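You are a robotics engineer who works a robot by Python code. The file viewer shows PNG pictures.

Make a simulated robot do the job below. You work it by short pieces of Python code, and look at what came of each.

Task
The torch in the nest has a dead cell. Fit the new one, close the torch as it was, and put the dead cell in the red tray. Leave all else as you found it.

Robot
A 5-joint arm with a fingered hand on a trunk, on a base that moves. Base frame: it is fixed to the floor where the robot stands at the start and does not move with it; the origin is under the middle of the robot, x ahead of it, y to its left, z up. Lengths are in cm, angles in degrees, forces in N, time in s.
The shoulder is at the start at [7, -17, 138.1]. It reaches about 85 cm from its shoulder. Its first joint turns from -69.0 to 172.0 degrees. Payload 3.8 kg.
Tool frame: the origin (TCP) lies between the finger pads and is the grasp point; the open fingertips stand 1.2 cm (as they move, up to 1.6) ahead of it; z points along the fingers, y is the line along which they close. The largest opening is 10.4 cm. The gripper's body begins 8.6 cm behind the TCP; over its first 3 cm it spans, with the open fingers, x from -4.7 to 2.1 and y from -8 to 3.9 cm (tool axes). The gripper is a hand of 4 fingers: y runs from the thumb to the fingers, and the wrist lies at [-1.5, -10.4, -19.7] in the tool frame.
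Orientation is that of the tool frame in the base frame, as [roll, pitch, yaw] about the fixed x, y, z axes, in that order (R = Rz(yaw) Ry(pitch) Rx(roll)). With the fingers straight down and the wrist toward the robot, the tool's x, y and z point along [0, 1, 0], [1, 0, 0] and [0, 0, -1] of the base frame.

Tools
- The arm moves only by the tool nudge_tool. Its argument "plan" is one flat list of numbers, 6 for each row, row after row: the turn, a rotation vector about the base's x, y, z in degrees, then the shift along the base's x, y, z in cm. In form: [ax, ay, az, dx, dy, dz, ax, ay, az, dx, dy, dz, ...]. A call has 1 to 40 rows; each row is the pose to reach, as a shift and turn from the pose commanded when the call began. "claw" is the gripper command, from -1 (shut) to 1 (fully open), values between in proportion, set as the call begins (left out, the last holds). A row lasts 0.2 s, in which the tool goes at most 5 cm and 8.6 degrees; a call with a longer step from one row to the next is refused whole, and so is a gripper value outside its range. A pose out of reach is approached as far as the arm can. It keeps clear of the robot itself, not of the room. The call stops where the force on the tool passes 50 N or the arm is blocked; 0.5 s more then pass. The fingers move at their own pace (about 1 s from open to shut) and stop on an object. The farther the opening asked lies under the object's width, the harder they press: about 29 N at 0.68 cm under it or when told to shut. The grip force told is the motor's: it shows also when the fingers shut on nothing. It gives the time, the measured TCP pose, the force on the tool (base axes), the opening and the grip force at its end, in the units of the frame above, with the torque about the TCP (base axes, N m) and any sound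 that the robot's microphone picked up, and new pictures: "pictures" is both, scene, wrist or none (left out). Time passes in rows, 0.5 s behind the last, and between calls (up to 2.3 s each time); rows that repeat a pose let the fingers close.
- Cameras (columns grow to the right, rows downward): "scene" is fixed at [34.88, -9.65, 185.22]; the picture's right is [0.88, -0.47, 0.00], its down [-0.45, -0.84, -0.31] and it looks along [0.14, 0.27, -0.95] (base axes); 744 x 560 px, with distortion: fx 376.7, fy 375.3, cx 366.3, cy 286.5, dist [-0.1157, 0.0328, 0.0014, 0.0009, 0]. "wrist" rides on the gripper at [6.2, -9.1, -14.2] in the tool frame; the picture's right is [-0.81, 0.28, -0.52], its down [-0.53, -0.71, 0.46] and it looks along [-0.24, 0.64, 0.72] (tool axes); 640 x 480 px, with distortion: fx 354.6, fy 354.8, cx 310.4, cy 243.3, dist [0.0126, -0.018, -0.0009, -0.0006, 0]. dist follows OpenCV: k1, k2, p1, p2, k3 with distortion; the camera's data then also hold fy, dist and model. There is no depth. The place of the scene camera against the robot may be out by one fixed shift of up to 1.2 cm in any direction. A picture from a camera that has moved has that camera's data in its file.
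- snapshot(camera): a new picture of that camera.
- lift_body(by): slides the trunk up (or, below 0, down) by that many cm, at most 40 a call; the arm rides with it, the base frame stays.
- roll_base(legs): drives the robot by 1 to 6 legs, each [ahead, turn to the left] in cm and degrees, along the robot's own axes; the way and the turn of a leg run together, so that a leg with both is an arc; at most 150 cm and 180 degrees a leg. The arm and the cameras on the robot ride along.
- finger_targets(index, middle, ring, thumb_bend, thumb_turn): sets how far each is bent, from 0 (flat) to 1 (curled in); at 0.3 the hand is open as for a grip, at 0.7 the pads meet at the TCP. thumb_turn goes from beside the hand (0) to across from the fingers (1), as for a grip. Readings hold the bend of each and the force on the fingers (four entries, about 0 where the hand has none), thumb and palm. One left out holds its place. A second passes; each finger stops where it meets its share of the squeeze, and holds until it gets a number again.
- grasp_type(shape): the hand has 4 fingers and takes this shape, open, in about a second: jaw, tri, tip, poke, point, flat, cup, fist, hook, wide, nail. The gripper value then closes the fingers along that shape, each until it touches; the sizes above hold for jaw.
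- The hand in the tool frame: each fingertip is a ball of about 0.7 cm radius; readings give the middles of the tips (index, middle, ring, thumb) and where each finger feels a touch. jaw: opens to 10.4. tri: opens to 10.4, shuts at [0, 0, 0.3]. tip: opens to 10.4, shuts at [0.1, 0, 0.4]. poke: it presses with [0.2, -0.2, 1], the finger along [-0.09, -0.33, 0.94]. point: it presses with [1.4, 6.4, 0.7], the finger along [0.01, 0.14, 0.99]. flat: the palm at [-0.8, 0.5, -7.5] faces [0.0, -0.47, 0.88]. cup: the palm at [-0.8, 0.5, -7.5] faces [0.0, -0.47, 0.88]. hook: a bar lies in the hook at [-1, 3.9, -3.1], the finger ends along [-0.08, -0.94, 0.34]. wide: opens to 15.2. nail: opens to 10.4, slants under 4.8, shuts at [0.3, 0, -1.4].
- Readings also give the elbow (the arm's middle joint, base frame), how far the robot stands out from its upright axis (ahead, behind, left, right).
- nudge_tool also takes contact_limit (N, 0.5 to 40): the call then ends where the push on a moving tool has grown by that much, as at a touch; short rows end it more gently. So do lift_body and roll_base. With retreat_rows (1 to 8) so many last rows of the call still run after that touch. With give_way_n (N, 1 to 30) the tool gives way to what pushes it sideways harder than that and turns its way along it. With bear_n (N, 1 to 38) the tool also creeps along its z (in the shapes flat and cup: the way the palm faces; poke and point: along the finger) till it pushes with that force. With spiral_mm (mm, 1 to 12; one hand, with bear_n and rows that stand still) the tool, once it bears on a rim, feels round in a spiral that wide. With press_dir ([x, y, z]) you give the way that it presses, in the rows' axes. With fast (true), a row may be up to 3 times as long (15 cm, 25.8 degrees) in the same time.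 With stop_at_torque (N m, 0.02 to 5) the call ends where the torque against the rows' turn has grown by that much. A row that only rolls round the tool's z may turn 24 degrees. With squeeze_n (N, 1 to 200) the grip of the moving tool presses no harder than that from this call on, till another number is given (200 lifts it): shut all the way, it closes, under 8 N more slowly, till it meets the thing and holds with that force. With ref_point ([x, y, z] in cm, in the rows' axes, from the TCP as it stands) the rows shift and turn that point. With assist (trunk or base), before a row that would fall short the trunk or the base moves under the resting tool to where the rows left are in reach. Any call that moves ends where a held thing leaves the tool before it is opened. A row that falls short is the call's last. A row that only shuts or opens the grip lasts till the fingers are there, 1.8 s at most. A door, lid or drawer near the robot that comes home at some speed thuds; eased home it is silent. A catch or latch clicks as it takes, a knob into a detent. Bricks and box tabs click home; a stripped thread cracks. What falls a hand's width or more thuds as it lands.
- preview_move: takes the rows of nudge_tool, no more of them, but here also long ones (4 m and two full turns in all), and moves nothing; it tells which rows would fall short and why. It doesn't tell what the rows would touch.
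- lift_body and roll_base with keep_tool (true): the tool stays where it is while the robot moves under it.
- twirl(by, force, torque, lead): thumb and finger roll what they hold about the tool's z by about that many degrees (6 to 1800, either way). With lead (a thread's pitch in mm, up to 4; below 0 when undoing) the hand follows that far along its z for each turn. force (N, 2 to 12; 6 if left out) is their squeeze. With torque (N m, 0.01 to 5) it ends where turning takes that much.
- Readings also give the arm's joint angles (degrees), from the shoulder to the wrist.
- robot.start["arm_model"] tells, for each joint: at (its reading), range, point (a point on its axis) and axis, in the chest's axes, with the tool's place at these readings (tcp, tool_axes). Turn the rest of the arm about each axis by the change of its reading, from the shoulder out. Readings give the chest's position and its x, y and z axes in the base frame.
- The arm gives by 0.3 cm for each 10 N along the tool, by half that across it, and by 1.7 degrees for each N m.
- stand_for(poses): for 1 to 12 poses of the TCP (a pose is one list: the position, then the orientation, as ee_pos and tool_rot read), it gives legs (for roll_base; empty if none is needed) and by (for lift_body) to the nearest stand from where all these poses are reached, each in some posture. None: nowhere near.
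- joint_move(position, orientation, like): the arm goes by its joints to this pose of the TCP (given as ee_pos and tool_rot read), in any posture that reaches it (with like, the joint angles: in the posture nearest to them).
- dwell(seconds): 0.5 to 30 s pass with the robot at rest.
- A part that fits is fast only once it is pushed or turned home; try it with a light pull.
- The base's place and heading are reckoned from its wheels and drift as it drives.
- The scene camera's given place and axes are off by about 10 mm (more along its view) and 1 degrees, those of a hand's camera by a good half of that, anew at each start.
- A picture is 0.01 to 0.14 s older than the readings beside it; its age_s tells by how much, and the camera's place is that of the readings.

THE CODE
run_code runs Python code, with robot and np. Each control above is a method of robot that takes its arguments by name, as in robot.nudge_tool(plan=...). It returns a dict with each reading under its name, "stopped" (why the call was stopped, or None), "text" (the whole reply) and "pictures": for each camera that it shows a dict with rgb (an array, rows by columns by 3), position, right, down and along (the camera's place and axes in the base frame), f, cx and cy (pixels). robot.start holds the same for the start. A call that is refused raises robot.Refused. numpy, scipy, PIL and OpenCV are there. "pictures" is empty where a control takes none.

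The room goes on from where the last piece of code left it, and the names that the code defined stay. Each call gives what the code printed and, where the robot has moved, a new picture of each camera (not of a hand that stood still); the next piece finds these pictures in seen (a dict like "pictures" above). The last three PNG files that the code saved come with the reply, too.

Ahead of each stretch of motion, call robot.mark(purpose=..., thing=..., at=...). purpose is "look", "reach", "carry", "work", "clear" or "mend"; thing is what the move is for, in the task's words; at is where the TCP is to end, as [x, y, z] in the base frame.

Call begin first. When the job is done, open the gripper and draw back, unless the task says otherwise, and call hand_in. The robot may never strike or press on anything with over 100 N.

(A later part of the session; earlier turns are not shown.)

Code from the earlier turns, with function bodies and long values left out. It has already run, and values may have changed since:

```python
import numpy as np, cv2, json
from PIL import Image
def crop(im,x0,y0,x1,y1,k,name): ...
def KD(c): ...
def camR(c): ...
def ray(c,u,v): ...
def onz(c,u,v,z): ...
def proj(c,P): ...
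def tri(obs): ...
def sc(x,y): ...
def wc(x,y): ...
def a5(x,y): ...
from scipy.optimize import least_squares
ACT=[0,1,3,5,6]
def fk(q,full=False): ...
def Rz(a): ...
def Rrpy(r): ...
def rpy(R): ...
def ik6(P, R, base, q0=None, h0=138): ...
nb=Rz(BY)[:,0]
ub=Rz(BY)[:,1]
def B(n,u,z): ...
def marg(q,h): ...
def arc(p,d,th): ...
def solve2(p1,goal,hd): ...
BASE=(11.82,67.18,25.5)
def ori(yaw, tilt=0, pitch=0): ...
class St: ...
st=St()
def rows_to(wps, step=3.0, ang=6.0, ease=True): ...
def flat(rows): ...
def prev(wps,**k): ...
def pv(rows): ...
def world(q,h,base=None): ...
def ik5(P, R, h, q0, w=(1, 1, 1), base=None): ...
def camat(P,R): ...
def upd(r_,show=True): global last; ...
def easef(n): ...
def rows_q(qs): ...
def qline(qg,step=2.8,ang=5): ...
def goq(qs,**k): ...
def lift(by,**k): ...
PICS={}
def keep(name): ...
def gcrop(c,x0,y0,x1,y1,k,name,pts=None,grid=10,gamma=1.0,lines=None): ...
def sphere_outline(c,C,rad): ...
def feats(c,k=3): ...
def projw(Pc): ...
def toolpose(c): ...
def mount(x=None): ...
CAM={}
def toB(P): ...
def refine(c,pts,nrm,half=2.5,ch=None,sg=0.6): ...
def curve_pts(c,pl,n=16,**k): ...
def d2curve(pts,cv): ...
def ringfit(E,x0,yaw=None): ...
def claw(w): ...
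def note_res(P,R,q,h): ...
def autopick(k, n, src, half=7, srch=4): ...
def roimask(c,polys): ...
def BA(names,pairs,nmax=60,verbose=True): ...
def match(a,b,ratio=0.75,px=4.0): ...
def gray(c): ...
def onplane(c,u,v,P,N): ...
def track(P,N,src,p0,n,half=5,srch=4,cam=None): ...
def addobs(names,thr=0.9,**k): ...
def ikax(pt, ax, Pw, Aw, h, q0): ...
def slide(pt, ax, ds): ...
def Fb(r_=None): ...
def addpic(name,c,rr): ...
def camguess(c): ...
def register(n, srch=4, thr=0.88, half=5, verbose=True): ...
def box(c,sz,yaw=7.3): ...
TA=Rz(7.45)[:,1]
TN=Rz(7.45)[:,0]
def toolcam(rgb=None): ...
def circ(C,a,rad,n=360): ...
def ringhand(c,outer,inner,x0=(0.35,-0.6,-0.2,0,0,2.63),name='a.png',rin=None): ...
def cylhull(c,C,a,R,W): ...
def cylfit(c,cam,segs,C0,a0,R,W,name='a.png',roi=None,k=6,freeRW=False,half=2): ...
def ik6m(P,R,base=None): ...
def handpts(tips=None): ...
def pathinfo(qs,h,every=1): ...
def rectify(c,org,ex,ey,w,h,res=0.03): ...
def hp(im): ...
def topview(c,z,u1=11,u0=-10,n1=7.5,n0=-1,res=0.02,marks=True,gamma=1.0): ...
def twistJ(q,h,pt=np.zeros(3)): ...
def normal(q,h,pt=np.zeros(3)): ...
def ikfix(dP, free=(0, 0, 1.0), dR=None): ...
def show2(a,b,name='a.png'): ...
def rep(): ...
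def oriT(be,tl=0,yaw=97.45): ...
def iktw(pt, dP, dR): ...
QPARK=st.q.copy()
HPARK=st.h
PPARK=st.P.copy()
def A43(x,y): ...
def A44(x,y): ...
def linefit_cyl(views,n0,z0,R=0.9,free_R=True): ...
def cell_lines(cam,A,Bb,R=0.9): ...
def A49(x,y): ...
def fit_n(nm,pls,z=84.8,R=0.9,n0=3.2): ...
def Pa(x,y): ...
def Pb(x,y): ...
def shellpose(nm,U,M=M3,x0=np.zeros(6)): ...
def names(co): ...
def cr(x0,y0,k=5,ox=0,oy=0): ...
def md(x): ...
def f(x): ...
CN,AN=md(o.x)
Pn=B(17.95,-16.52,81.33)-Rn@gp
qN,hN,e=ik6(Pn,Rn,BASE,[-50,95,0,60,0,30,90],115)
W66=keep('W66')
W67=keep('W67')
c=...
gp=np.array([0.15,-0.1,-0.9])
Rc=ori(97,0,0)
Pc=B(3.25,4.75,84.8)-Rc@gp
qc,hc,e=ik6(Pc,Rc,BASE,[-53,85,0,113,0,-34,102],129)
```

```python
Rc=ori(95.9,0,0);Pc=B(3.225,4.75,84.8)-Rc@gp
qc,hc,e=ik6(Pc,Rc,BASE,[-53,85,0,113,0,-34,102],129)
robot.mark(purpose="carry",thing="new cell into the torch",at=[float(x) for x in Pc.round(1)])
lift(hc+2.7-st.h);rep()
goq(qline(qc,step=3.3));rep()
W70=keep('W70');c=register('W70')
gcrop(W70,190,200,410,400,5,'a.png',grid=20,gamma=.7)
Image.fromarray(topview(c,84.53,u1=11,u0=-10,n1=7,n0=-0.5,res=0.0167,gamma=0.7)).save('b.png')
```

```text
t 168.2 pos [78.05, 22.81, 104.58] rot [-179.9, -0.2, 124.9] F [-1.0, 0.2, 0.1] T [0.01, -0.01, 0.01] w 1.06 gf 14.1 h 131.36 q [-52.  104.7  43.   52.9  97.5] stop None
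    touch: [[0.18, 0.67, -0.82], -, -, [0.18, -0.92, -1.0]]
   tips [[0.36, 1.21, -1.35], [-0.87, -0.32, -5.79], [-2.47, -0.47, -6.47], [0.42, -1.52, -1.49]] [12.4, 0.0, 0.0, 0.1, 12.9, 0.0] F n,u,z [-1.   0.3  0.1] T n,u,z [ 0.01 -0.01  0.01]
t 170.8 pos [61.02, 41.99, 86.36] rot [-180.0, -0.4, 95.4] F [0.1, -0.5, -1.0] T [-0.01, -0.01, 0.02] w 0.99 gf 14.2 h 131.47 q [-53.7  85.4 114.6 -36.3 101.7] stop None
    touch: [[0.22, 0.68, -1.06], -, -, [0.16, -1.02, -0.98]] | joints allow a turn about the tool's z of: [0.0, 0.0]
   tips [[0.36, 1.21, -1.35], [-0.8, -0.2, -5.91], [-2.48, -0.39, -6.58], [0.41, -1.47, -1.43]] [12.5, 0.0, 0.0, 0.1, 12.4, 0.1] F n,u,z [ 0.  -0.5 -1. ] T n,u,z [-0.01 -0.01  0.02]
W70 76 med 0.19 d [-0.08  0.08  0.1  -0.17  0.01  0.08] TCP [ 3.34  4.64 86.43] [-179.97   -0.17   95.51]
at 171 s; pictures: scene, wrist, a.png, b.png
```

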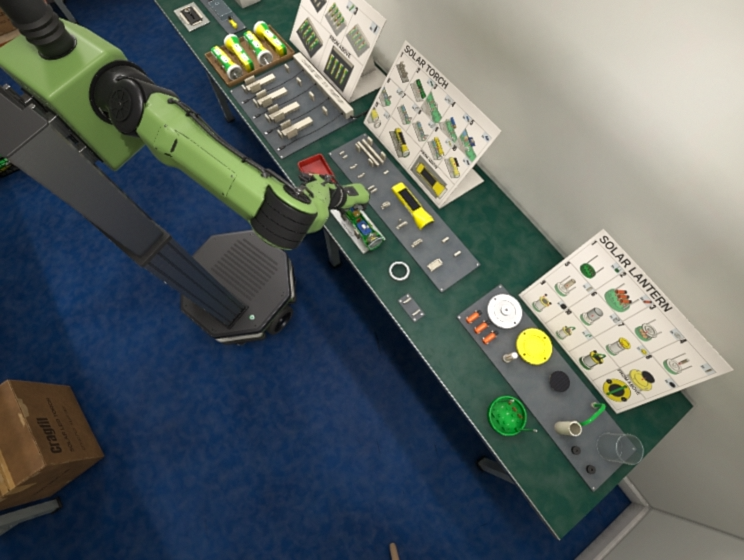

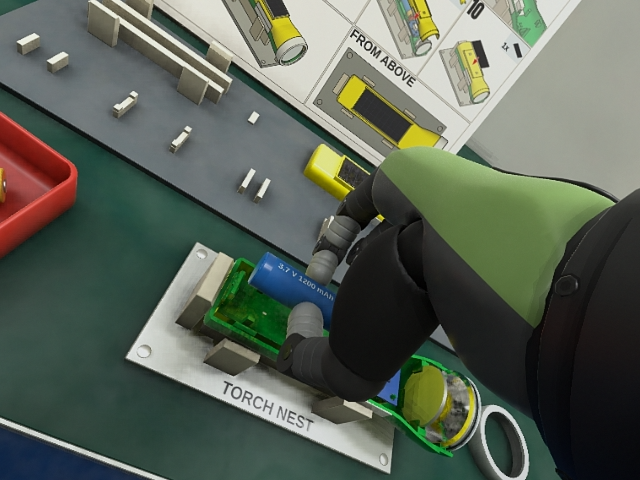

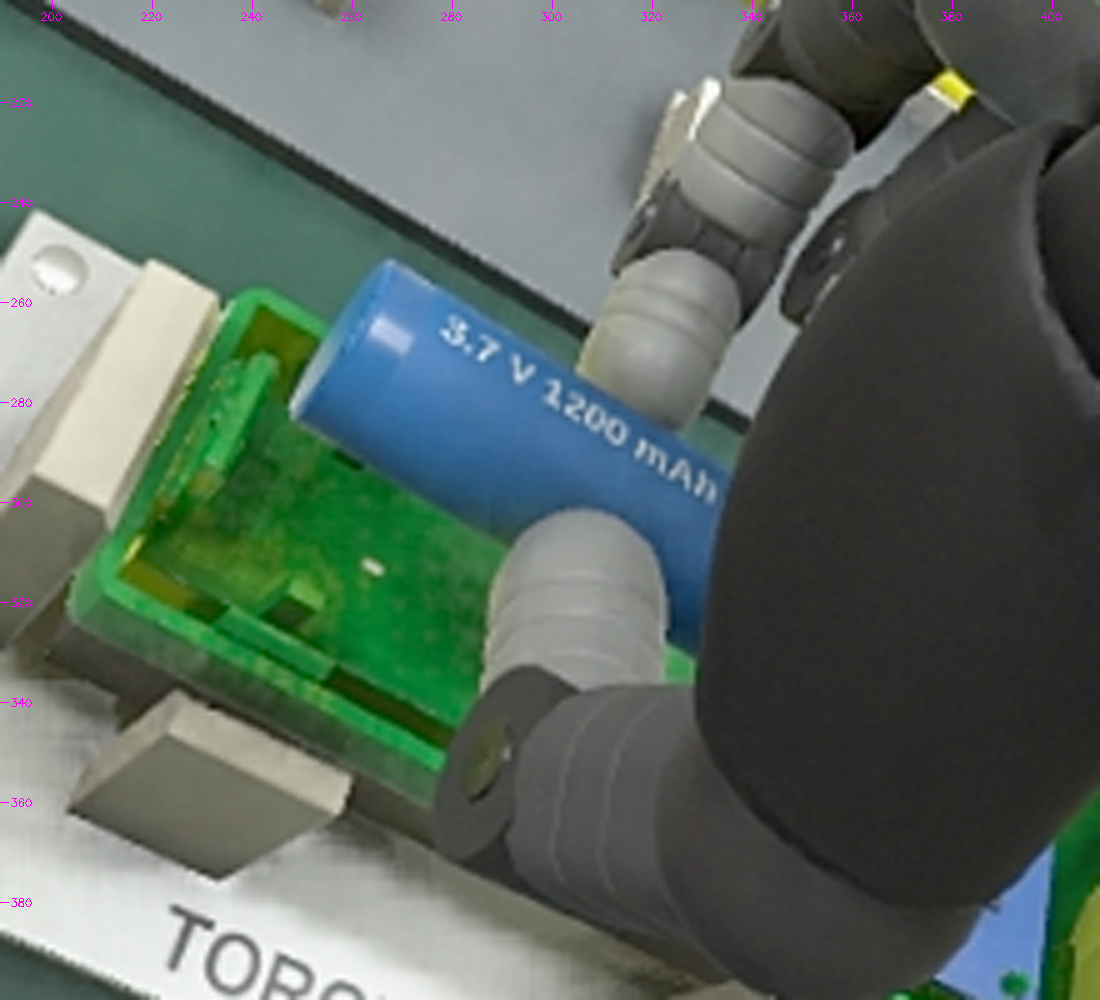

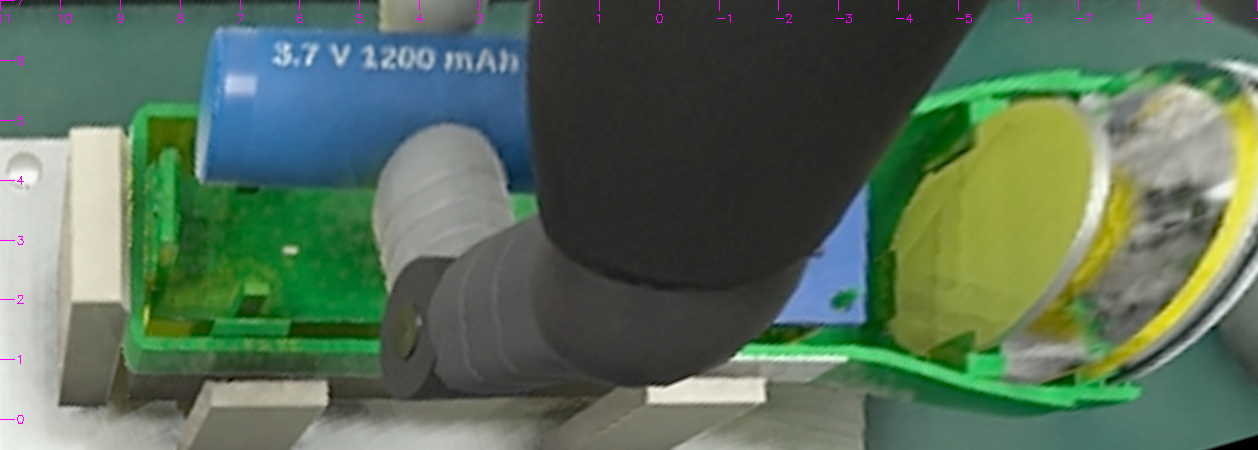

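```python
def cellfit(nm,sg,z,x0=(3.25,4.75,-1)):
    E=np.vstack([curve_pts(PICS[nm],s_,n=8,half=2) for s_ in sg])
    def md(x):
        a=np.cos(np.radians(x[2]))*ub-np.sin(np.radians(x[2]))*nb;return B(x[0],x[1],z),a
    o=least_squares(lambda x:d2curve(E,cylhull(CAM[nm],*md(x),0.9,6.45)),x0,loss='soft_l1',f_scale=0.4)
    return o.x,np.sqrt(np.mean(o.fun**2)),E,cylhull(CAM[nm],*md(o.x),0.9,6.45)
a70=cr(190,200);a52=cr(200,200)
x,r,E,L=cellfit('W70',[[a70(405,268),a70(570,368)],[a70(695,450),a70(725,468)],[a70(310,428),a70(490,540)],[a70(670,635),a70(695,650)],[a70(295,398),a70(330,335),a70(380,268)]],CAM['W70']['P'][2]+0.9);print('new',x,r)
i1=gcrop(W70,230,235,350,345,5,None,pts=E,lines=[L],grid=0,gamma=.7)
x2,r,E,L=cellfit('W52',[[a52(340,278),a52(390,303)],[a52(645,447),a52(680,470)],[a52(265,452),a52(460,556)],[a52(632,650),a52(655,662)],[a52(243,425),a52(275,350),a52(315,283)]],84.8);print('dead',x2,r)
i2=gcrop(PICS['W52'],230,235,350,345,5,None,pts=E,lines=[L],grid=0,gamma=.7)
Image.fromarray(np.hstack([i1,i2])).save('a.png')
Image.fromarray(np.vstack([topview(CAM[k],84.53,u1=10,u0=4,n1=6,n0=0.5,res=0.01,gamma=0.6) for k in('W52','W70')])).save('b.png')
```

```text
new [ 3.2   4.86 -2.  ] 0.619448145310003
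dead [ 3.1   4.8  -1.09] 0.7982897223694124
at 171 s; pictures: a.png, b.png
```

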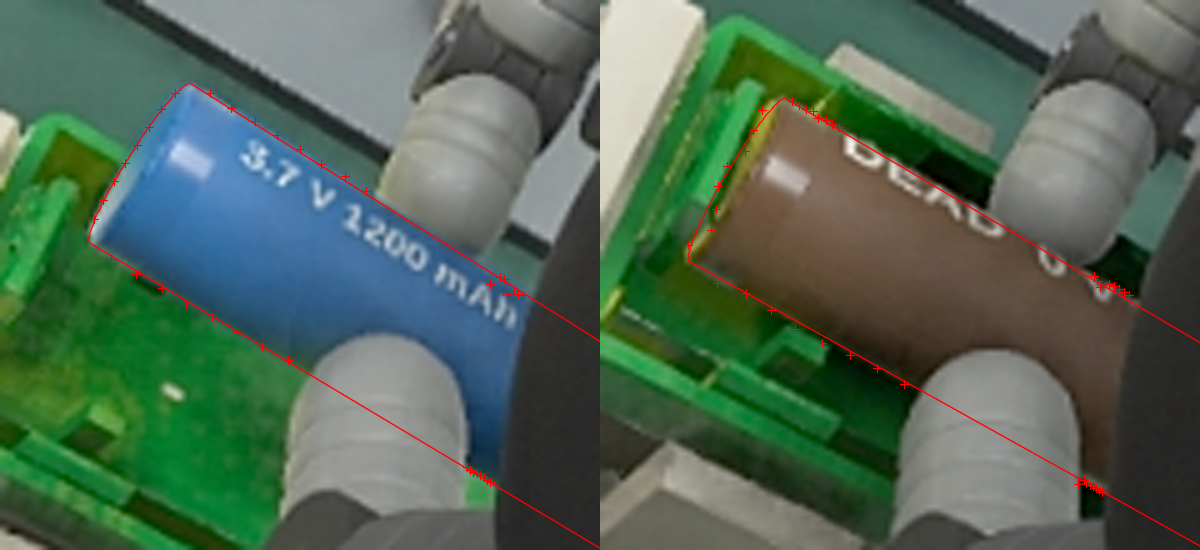

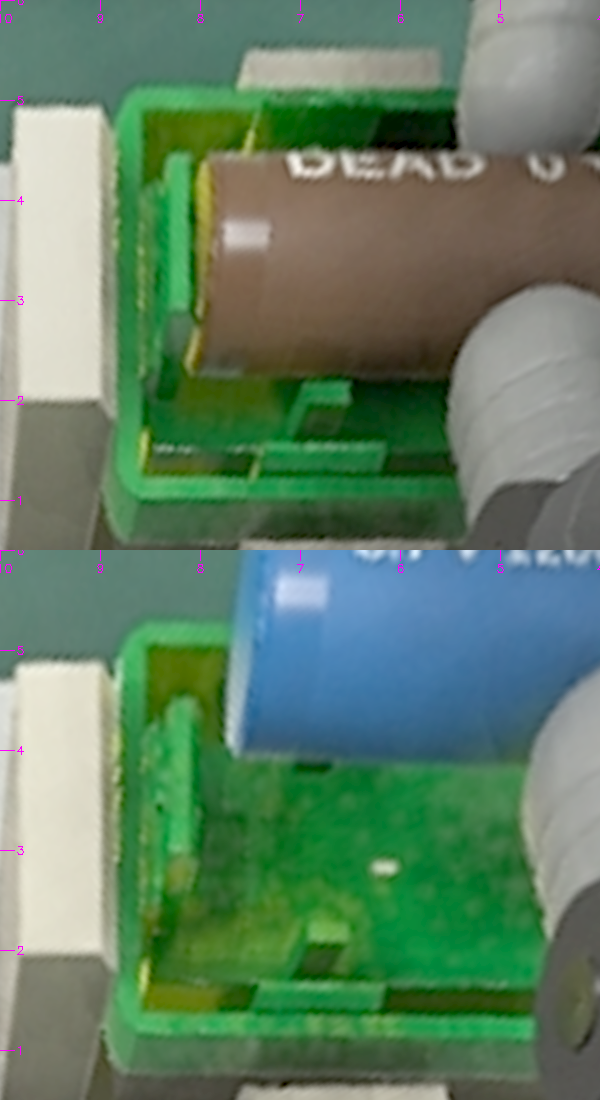

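```python
q1,dz=ikfix(-TA*0.08+TN*0.02)
goq([q1])
lift(-2.45,contact_limit=3);rep()
W71=keep('W71');c=register('W71')
gcrop(W71,190,200,410,400,5,'a.png',grid=20,gamma=.7)
```

```text
t 171.5 pos [61.05, 41.82, 86.2] rot [179.8, -0.1, 95.6] F [-0.4, 0.2, -0.3] T [-0.04, 0.04, -0.04] w 0.99 gf 14.3 h 131.48 q [-53.3  84.7 114.3 -36.3 100.7] stop None
    touch: [[0.16, 0.69, -0.99], -, -, [0.2, -0.97, -1.0]] | joints allow a turn about the tool's z of: [0.0, 0.0]
t 173.4 pos [60.88, 41.89, 84.42] rot [179.7, 0.0, 95.8] F [0.2, 0.2, -0.2] T [0.03, -0.02, 0.02] w 1.0 gf 14.3 h 129.65 q [-53.2  84.5 114.4 -36.3 100.5] stop the force on the tool changed by as much as was asked; the commanded pose is now the measured one
    touch: [[0.23, 0.75, -1.04], -, -, [0.33, -0.99, -0.98]] | stopped: the force on the tool changed by as much as was asked; the commanded pose is now the measured one
   tips [[0.49, 1.27, -1.3], [-0.8, -0.2, -5.91], [-2.48, -0.39, -6.58], [0.41, -1.47, -1.43]] [13.2, 0.0, 0.0, 0.1, 13.6, 0.0] F n,u,z [ 0.2  0.2 -0.2] T n,u,z [ 0.03 -0.02  0.02]
W71 76 med 0.20 d [-0.   -0.06  0.05 -0.07  0.04 -0.13] TCP [ 3.38  4.47 84.49] [179.76   0.03  95.62]
at 173 s; pictures: scene, wrist, a.png
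```

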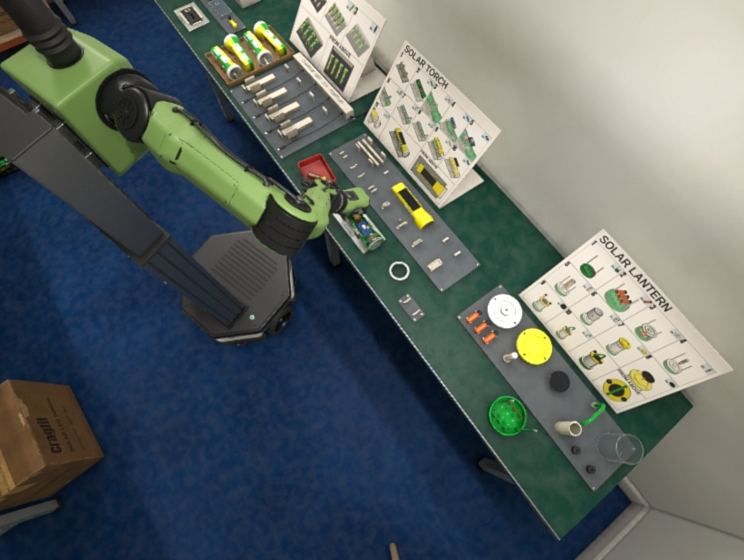

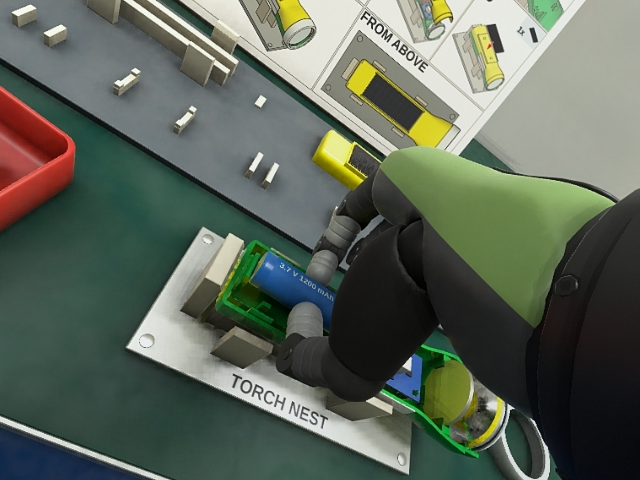

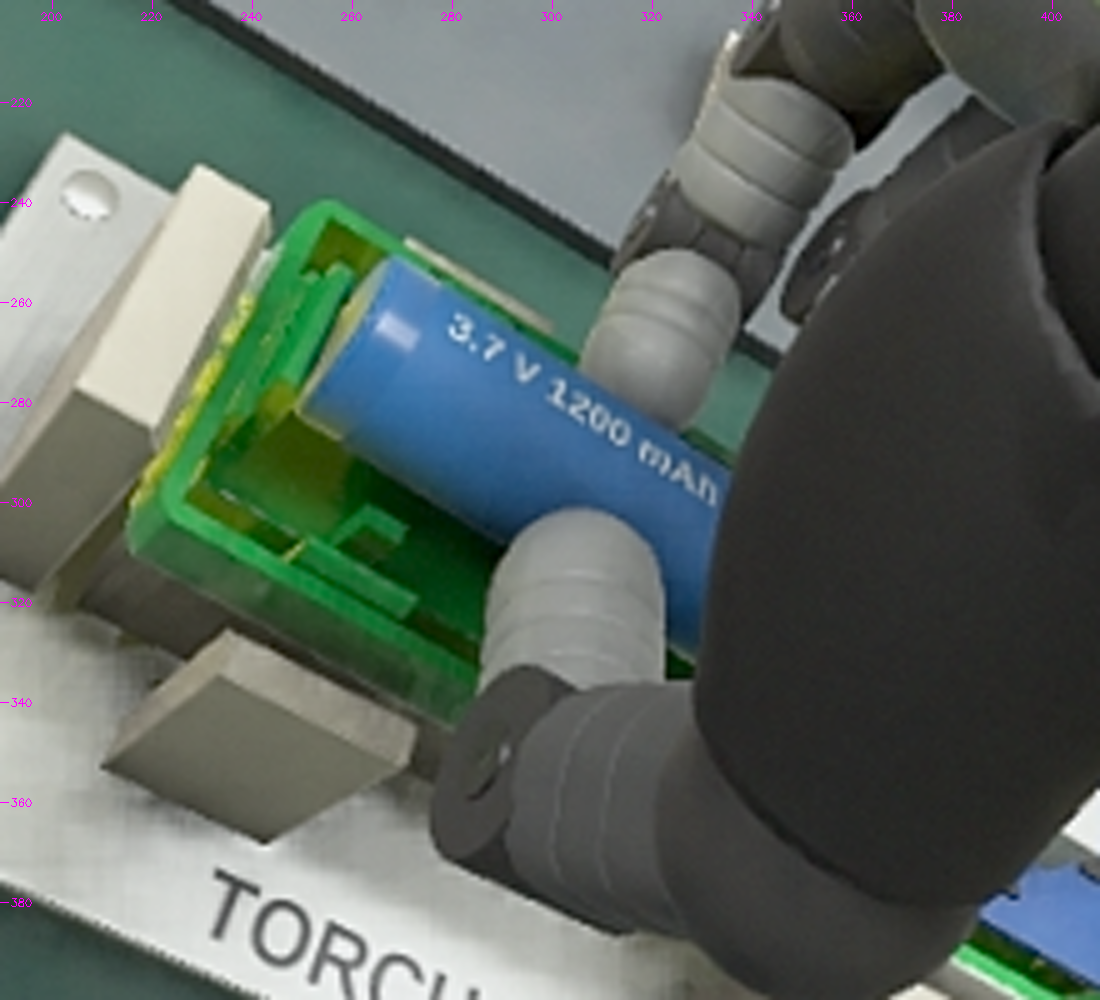

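```python
robot.mark(purpose="work",thing="new cell, pressed home",at=[float(x) for x in (st.P-[0,0,0.6]).round(1)])
lift(-0.8);rep()
W72=keep('W72');c=register('W72')
gcrop(W72,190,200,410,400,5,'a.png',grid=20,gamma=.7)
```

```text
t 174.2 pos [61.02, 41.92, 83.81] rot [179.7, -0.1, 95.5] F [-1.0, -1.7, 4.1] T [0.05, -0.07, 0.0] w 1.06 gf 14.0 h 128.87 q [-53.2  84.8 114.4 -36.3 100.7] stop None
    touch: [[0.18, 0.84, -1.0], -, -, [0.3, -1.04, -0.98]] | heard: snap
   tips [[0.49, 1.27, -1.3], [-0.8, -0.2, -5.91], [-2.48, -0.39, -6.58], [0.41, -1.47, -1.43]] [16.5, 0.1, 0.0, 0.1, 16.7, 0.0] F n,u,z [-1.2 -1.6  4.1] T n,u,z [ 0.04 -0.08  0.  ]
W72 79 med 0.25 d [-0.02 -0.    0.08 -0.06 -0.06  0.08] TCP [ 3.42  4.52 83.84] [179.67  -0.    95.59]
at 174 s; pictures: scene, wrist, a.png
```

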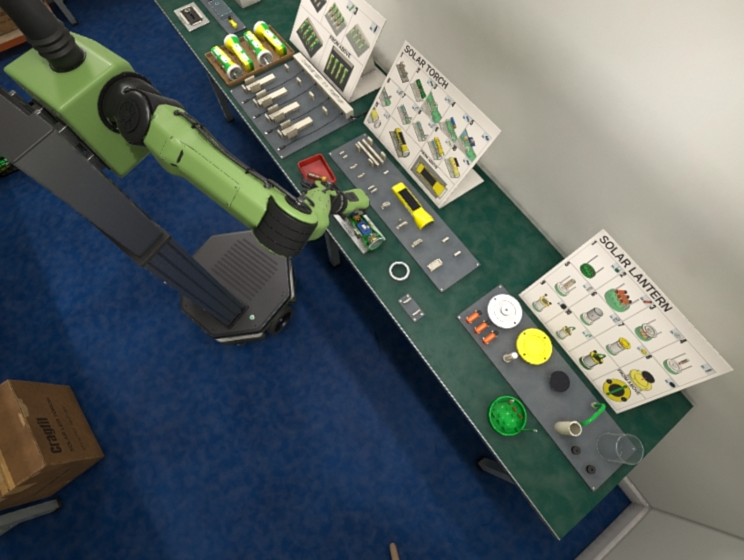

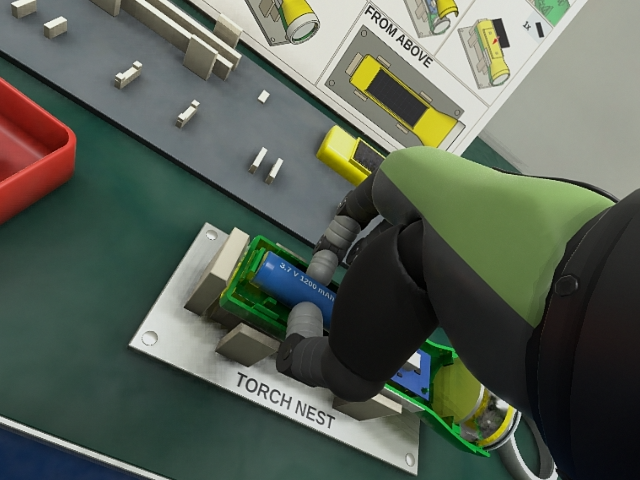

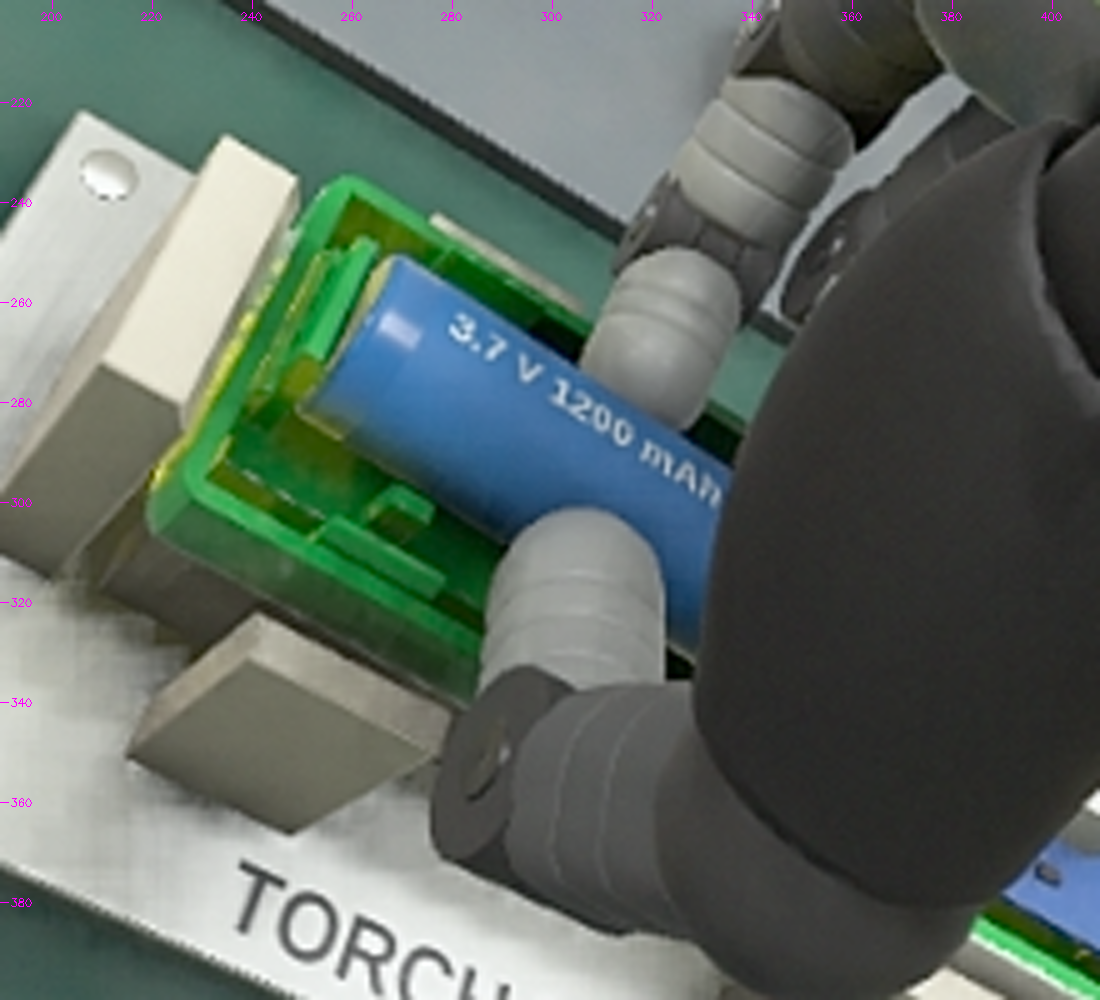

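```python
robot.mark(purpose="clear",thing="new cell",at=[float(x) for x in (st.P+[0,0,6]).round(1)])
upd(robot.nudge_tool(plan=[0]*6,claw=claw(1.9)));rep()
lift(6.0);rep()
upd(robot.grasp_type(shape='jaw'))
W73=keep('W73');c=register('W73')
Image.fromarray(cv2.resize(W73['rgb'],None,fx=2,fy=2,interpolation=cv2.INTER_CUBIC)).save('a.png')
Image.fromarray(np.vstack([topview(CAM[k],84.53,u1=11,u0=-10,n1=7,n0=-0.5,res=0.0167,gamma=0.7) for k in('W44','W73')])).save('b.png')
```

```text
t 176.3 pos [61.01, 41.93, 83.8] rot [179.8, 0.0, 95.7] F [-1.4, -0.4, -1.1] T [0.02, 0.01, 0.0] w 1.93 gf 0.1 h 128.88 q [-53.4  85.  114.5 -36.4 100.9] stop None
    mean force: [-1.22, -0.78, 1.6] | touch: [[0.72, 1.69, -0.82], -, -, [0.52, -2.14, -0.75]] | joints allow a turn about the tool's z of: [0.0, 0.0]
   tips [[0.47, 1.39, -1.47], [-0.8, -0.2, -5.91], [-2.48, -0.39, -6.58], [0.39, -1.79, -1.42]] [4.2, 0.1, 0.0, 0.1, 3.4, 0.0] F n,u,z [-1.3 -0.6  1.6] T n,u,z [0.02 0.01 0.  ]
t 177.6 pos [61.03, 41.77, 89.7] rot [179.8, 0.0, 95.6] F [-0.1, 0.3, 0.1] T [0.02, 0.02, 0.0] w 1.92 gf 0.0 h 134.78 q [-53.2  84.7 114.3 -36.3 100.6] stop None
   tips [[0.29, 1.72, -1.3], [-0.9, -0.36, -4.87], [-2.5, -0.73, -5.6], [0.19, -1.73, -1.52]] [0.0, 0.0, 0.0, 0.0, 0.1, 0.0] F n,u,z [-0.1  0.3  0.1] T n,u,z [0.02 0.02 0.  ]
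t 178.5 pos [61.01, 41.8, 89.73] rot [179.8, 0.0, 95.6] F [0.5, -0.7, -0.3] T [-0.03, -0.01, -0.01] w 9.45 gf 0.1 h 134.78 q [-53.2  84.8 114.4 -36.3 100.7] stop None
W73 84 med 0.11 d [ 0.06  0.03  0.03 -0.06 -0.02  0.  ] TCP [ 3.45  4.5  89.79] [179.73   0.03  95.6 ]
at 179 s; pictures: scene, wrist, a.png, b.png
```

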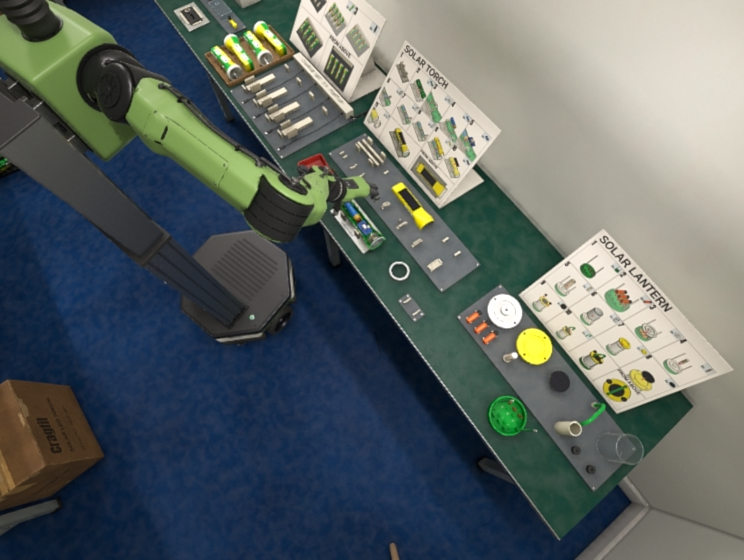

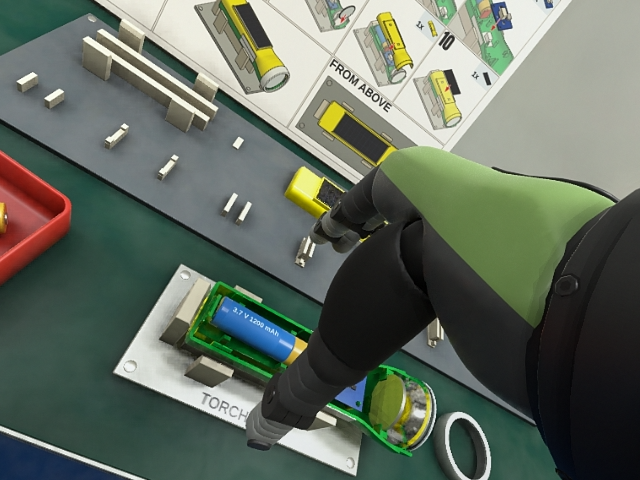

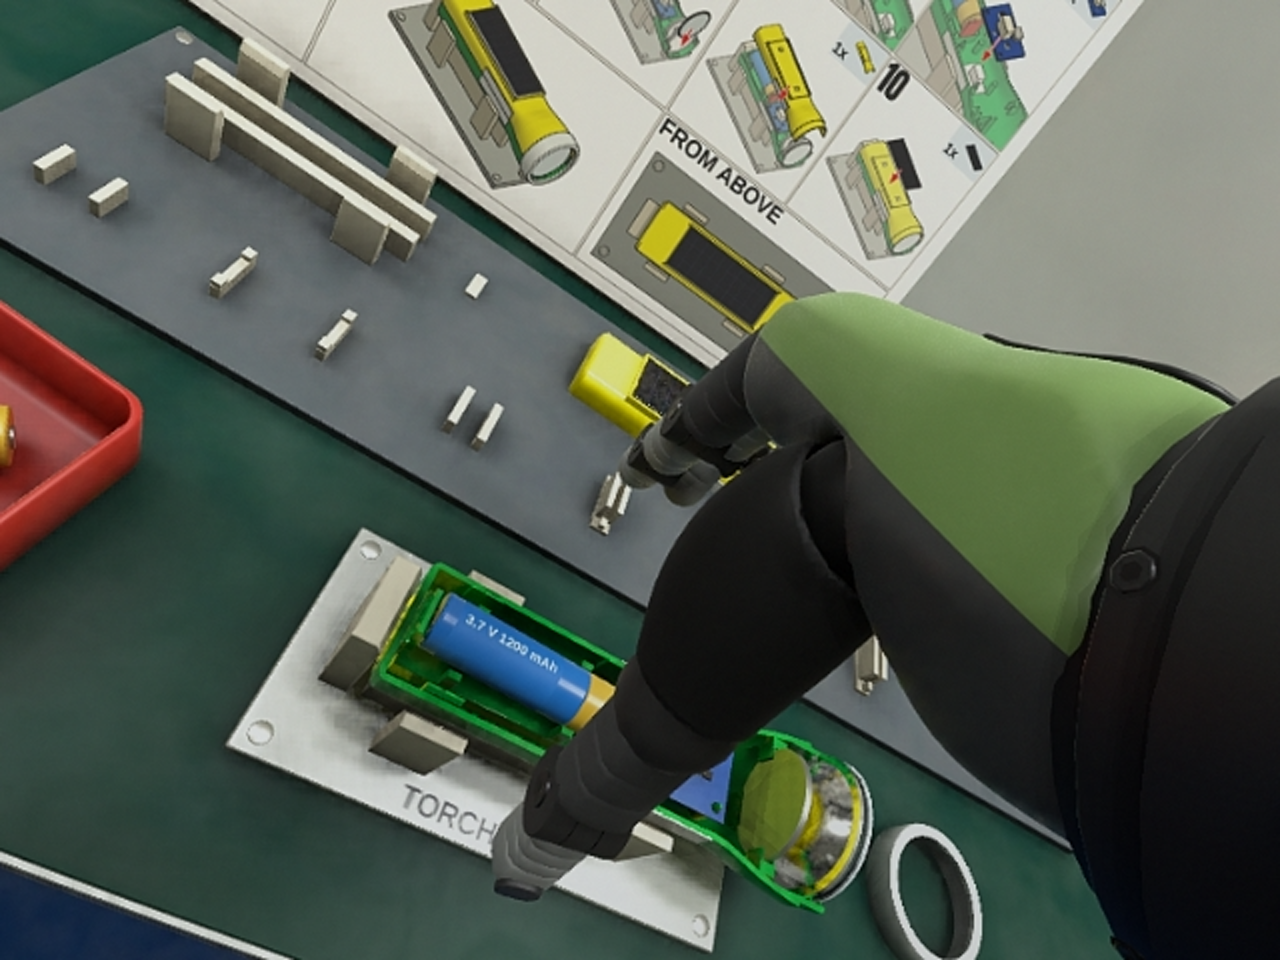

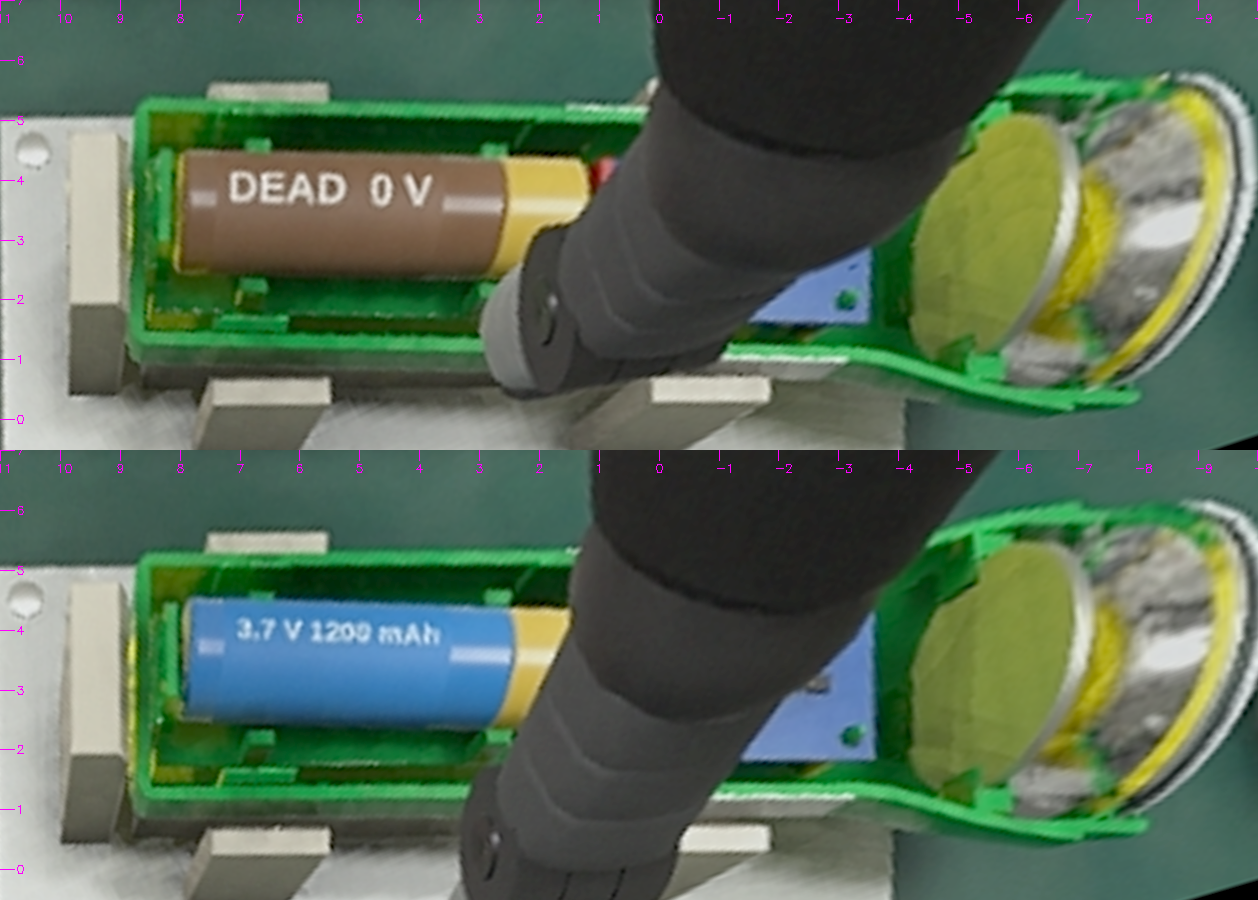

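```python
robot.mark(purpose="reach",thing="upper shell of the torch",at=[float(x) for x in PPARK.round(1)])
Pk=CAM['W42']['P']-TN*0.12
qk,hk,e=ik6(PPARK-TN*0.1,Rrpy([180,-5.3,96.9]),BASE,QPARK,HPARK);print(qk[ACT],hk)
goq(qline(qk),claw=claw(5.8),squeeze_n=16);rep()
lift(PPARK[2]+2.2-st.P[2]);rep()
W74=keep('W74');c=register('W74')
for t in last['fingertips']: print(toB(c['P']+c['R']@t))
Image.fromarray(np.vstack([topview(CAM[k],82.6,u1=9,u0=-12,n1=25.5,n0=17,res=0.0175,gamma=0.8) for k in('W41','W74')])).save('b.png')
```

```text
[-56.52 114.99  83.13  -0.86 133.25] 117.6884318910991
t 181.0 pos [79.27, 39.87, 99.09] rot [-179.9, -5.3, 96.6] F [0.2, 0.4, 0.3] T [-0.01, -0.01, -0.01] w 5.71 gf 0.1 h 134.83 q [-56.7 115.2  83.3  -1.1 133.6] stop None
    joints allow a turn about the tool's z of: [0.0, 0.0]
   tips [[0.6, 3.54, 0.44], [-1.02, 3.59, 0.41], [-2.77, 3.65, 0.03], [-0.08, -3.57, 0.28]] [0.1, 0.0, 0.0, 0.0, 0.0, 0.0] F n,u,z [0.3 0.4 0.3] T n,u,z [-0.01 -0.01 -0.01]
t 183.2 pos [79.26, 39.84, 84.12] rot [180.0, -5.3, 96.7] F [-0.7, 0.5, -0.2] T [-0.01, -0.02, 0.01] w 5.71 gf 0.1 h 119.95 q [-56.6 115.   83.3  -1.1 133.4] stop None
   tips [[0.6, 3.54, 0.44], [-1.02, 3.59, 0.41], [-2.77, 3.65, 0.03], [-0.08, -3.57, 0.28]] [0.0, 0.1, 0.0, 0.0, 0.0, 0.0] F n,u,z [-0.6  0.6 -0.2] T n,u,z [-0.01 -0.02  0.01]
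W74 38 med 0.22 d [-0.02  0.05 -0.05  0.01 -0.05  0.03] TCP [21.25  0.31 84.11] [179.94  -5.3   96.77]
[24.79  0.93 83.73]
[24.84 -0.68 83.61]
[24.89 -2.46 83.82]
[17.68  0.27 83.82]
at 183 s; pictures: scene, wrist, b.png
```

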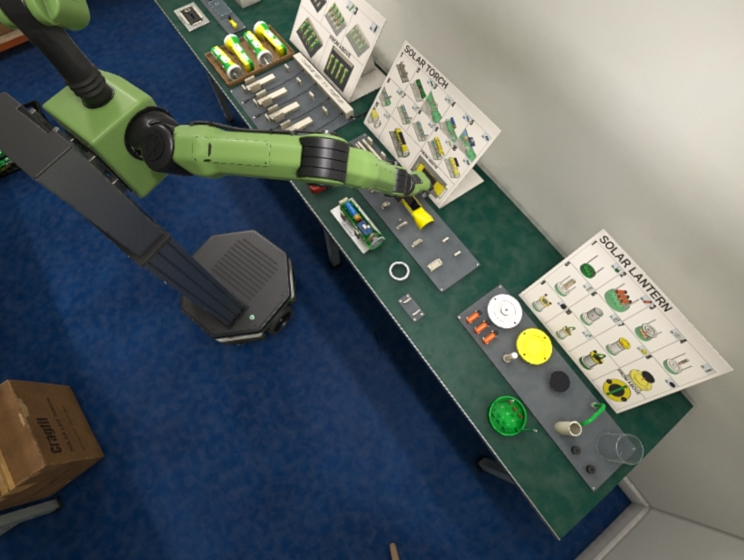

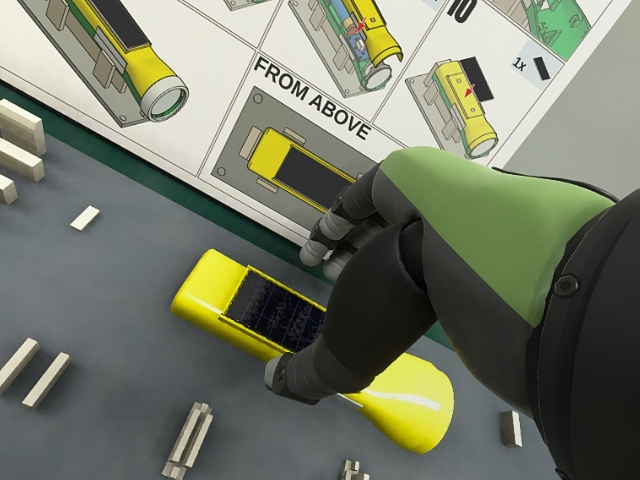

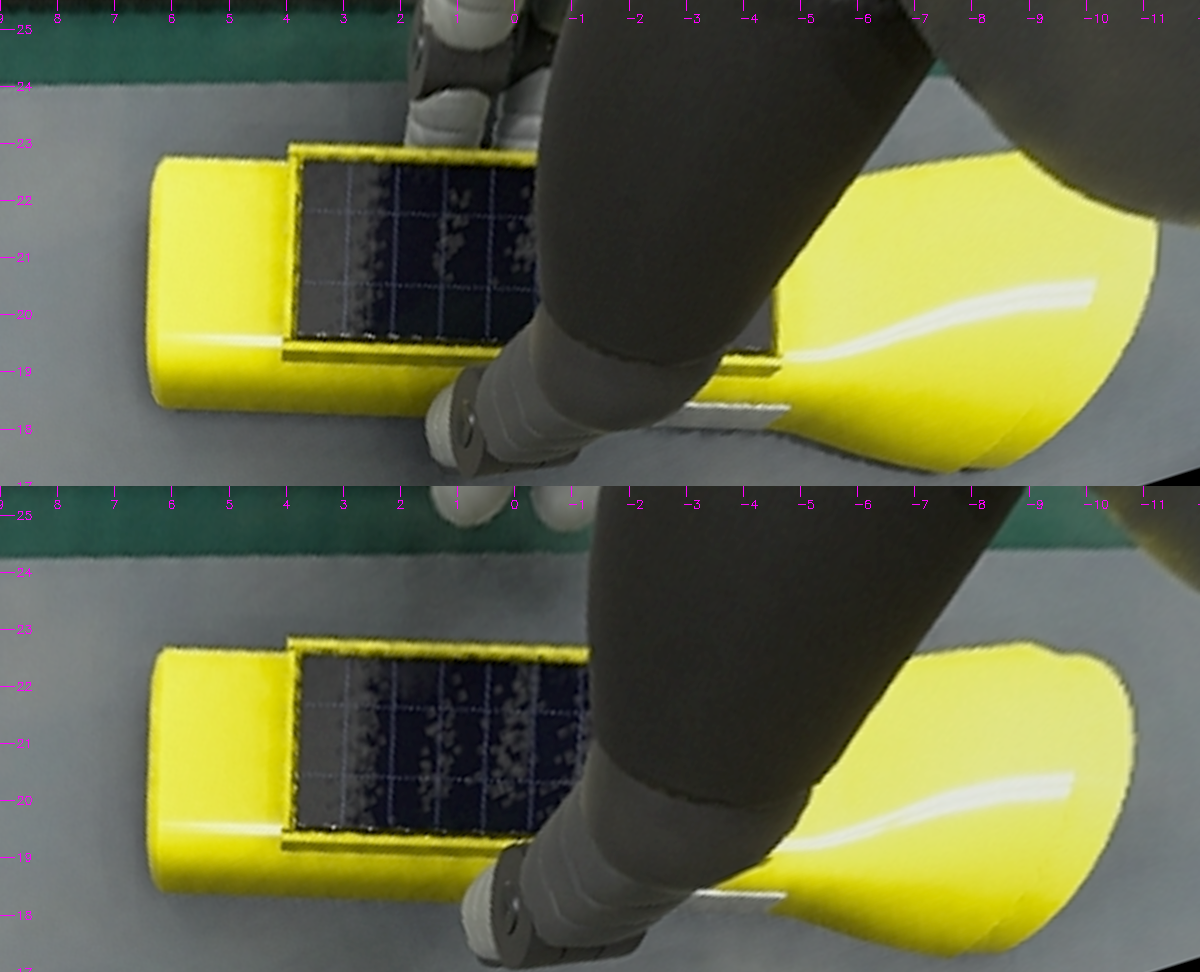

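```python
lift(-2.33);rep()
upd(robot.nudge_tool(plan=[0]*12,claw=-1,squeeze_n=16));rep()
W75=keep('W75');c=register('W75')
Image.fromarray(np.vstack([topview(CAM[k],82.6,u1=9,u0=-12,n1=25.5,n0=17,res=0.0175,gamma=0.8) for k in('W41','W75')])).save('b.png')
```

```text
t 184.2 pos [79.22, 39.97, 81.97] rot [179.8, -5.2, 96.7] F [0.1, -0.4, 3.1] T [-0.03, -0.12, 0.01] w 5.67 gf 0.1 h 117.61 q [-56.6 115.1  83.3  -1.3 133.5] stop None
    touch: [-, [-1.52, 3.48, 1.15], -, -]
   tips [[0.6, 3.54, 0.44], [-1.02, 3.59, 0.41], [-2.77, 3.65, 0.03], [-0.08, -3.57, 0.28]] [0.1, 2.6, 0.1, 0.0, 0.0, 0.0] F n,u,z [ 0.  -0.4  3.1] T n,u,z [-0.05 -0.12  0.01]
t 185.9 pos [79.18, 39.98, 81.93] rot [179.9, -5.2, 96.8] F [0.5, 0.5, 2.8] T [-0.07, -0.05, 0.02] w 3.63 gf 16.2 h 117.62 q [-56.6 115.1  83.3  -1.3 133.4] stop None
    mean force: [0.34, -0.02, 2.75] | touch: [[0.59, 1.83, 0.43], [-1.14, 1.9, 0.61], [-2.65, 1.69, 0.06], [0.06, -2.1, 0.26]] | joints allow a turn about the tool's z of: [0.0, 0.0]
   tips [[0.56, 2.44, 0.39], [-1.05, 2.3, 0.3], [-2.72, 2.33, -0.07], [0.12, -2.67, 0.24]] [4.5, 6.5, 0.6, 0.0, 9.1, 0.0] F n,u,z [ 0.3 -0.1  2.8] T n,u,z [-0.08 -0.04  0.02]
W75 38 med 0.29 d [ 0.04  0.01 -0.06  0.01 -0.    0.04] TCP [21.28  0.31 81.82] [179.92  -5.2   96.78]
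at 186 s; pictures: scene, wrist, b.png
```

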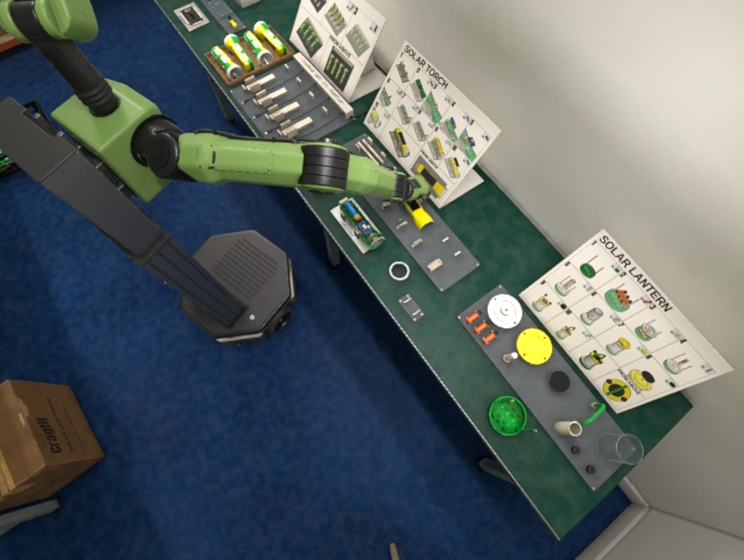

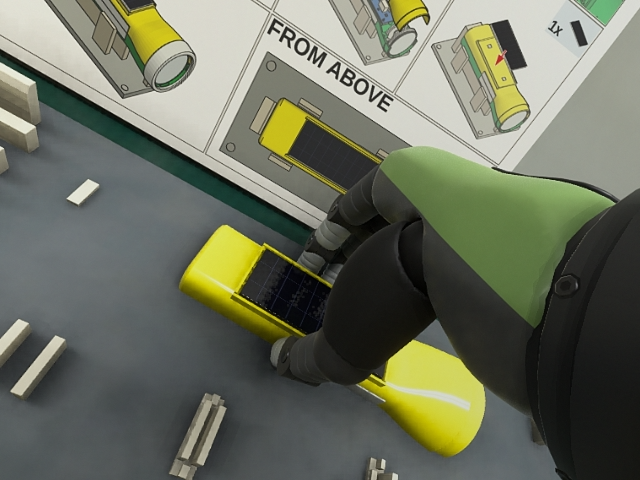

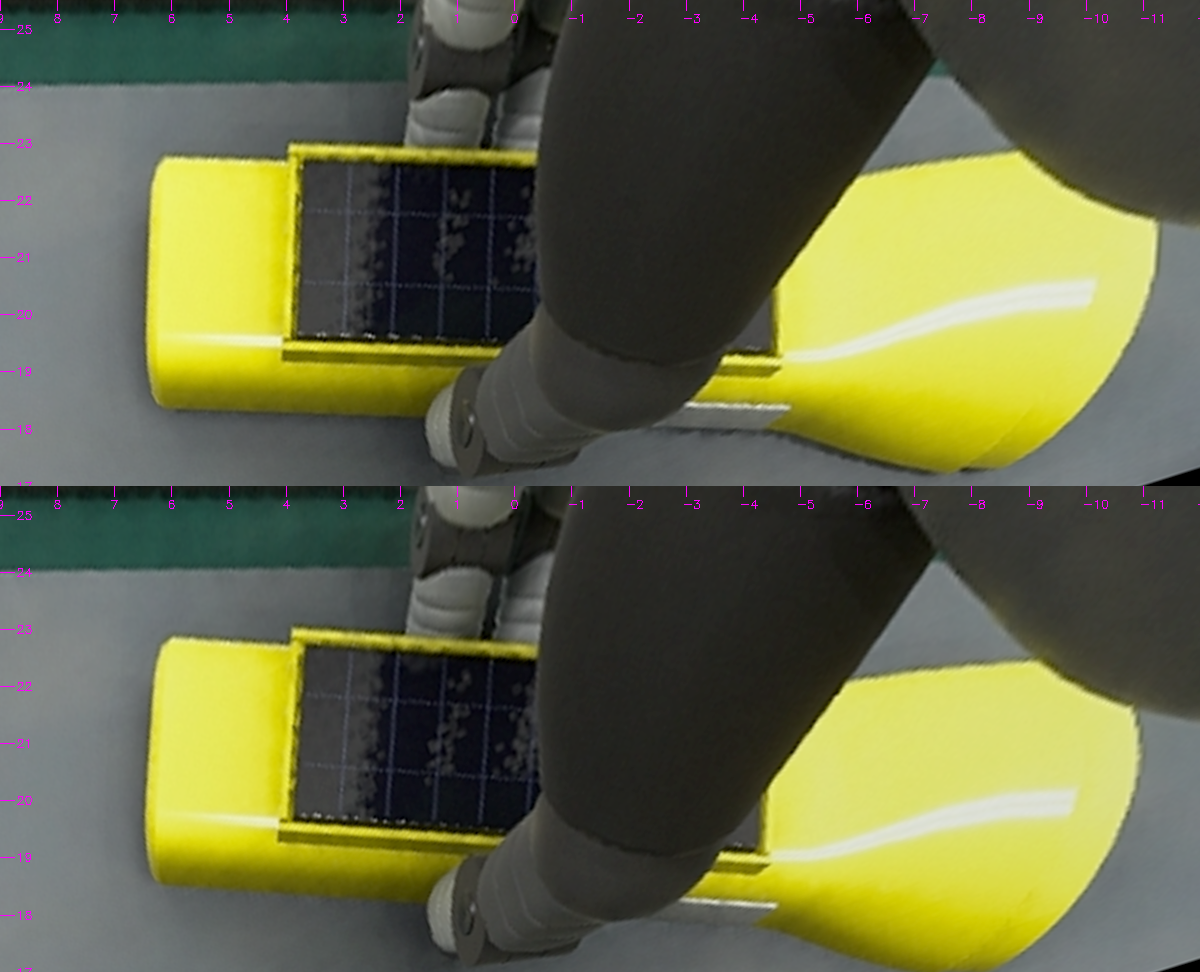

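```python
robot.mark(purpose="carry",thing="upper shell back onto the torch",at=[float(x) for x in B(3.5,2.6,85.7).round(1)])
lift(137.2-st.h);rep()
W76=keep('W76');c=register('W76')
gcrop(PICS['W37'],170,215,500,465,4,'a.png',grid=20,gamma=.7)
gcrop(W76,170,215,500,465,4,'b.png',grid=20,gamma=.7)
```

```text
t 188.7 pos [79.33, 39.89, 101.2] rot [179.8, -5.7, 96.9] F [0.0, -0.1, -0.7] T [0.02, -0.01, 0.01] w 3.38 gf 15.8 h 137.11 q [-56.4 114.9  83.3  -1.  133.3] stop None
    touch: [[0.61, 1.93, 0.36], [-1.1, 1.82, 0.43], [-2.71, 1.65, -0.02], [-0.01, -2.07, 0.3]]
   tips [[0.56, 2.44, 0.39], [-1.06, 2.26, 0.37], [-2.83, 2.17, 0.05], [0.12, -2.67, 0.24]] [7.9, 5.6, 1.1, 0.1, 14.8, 0.0] F n,u,z [-0.  -0.1 -0.7] T n,u,z [ 0.02 -0.01  0.01]
W76 27 med 0.19 d [ 0.02 -0.04 -0.01 -0.1   0.02 -0.12] TCP [ 21.28   0.25 101.26] [179.96  -5.5   96.75]
at 189 s; pictures: scene, wrist, a.png, b.png
```

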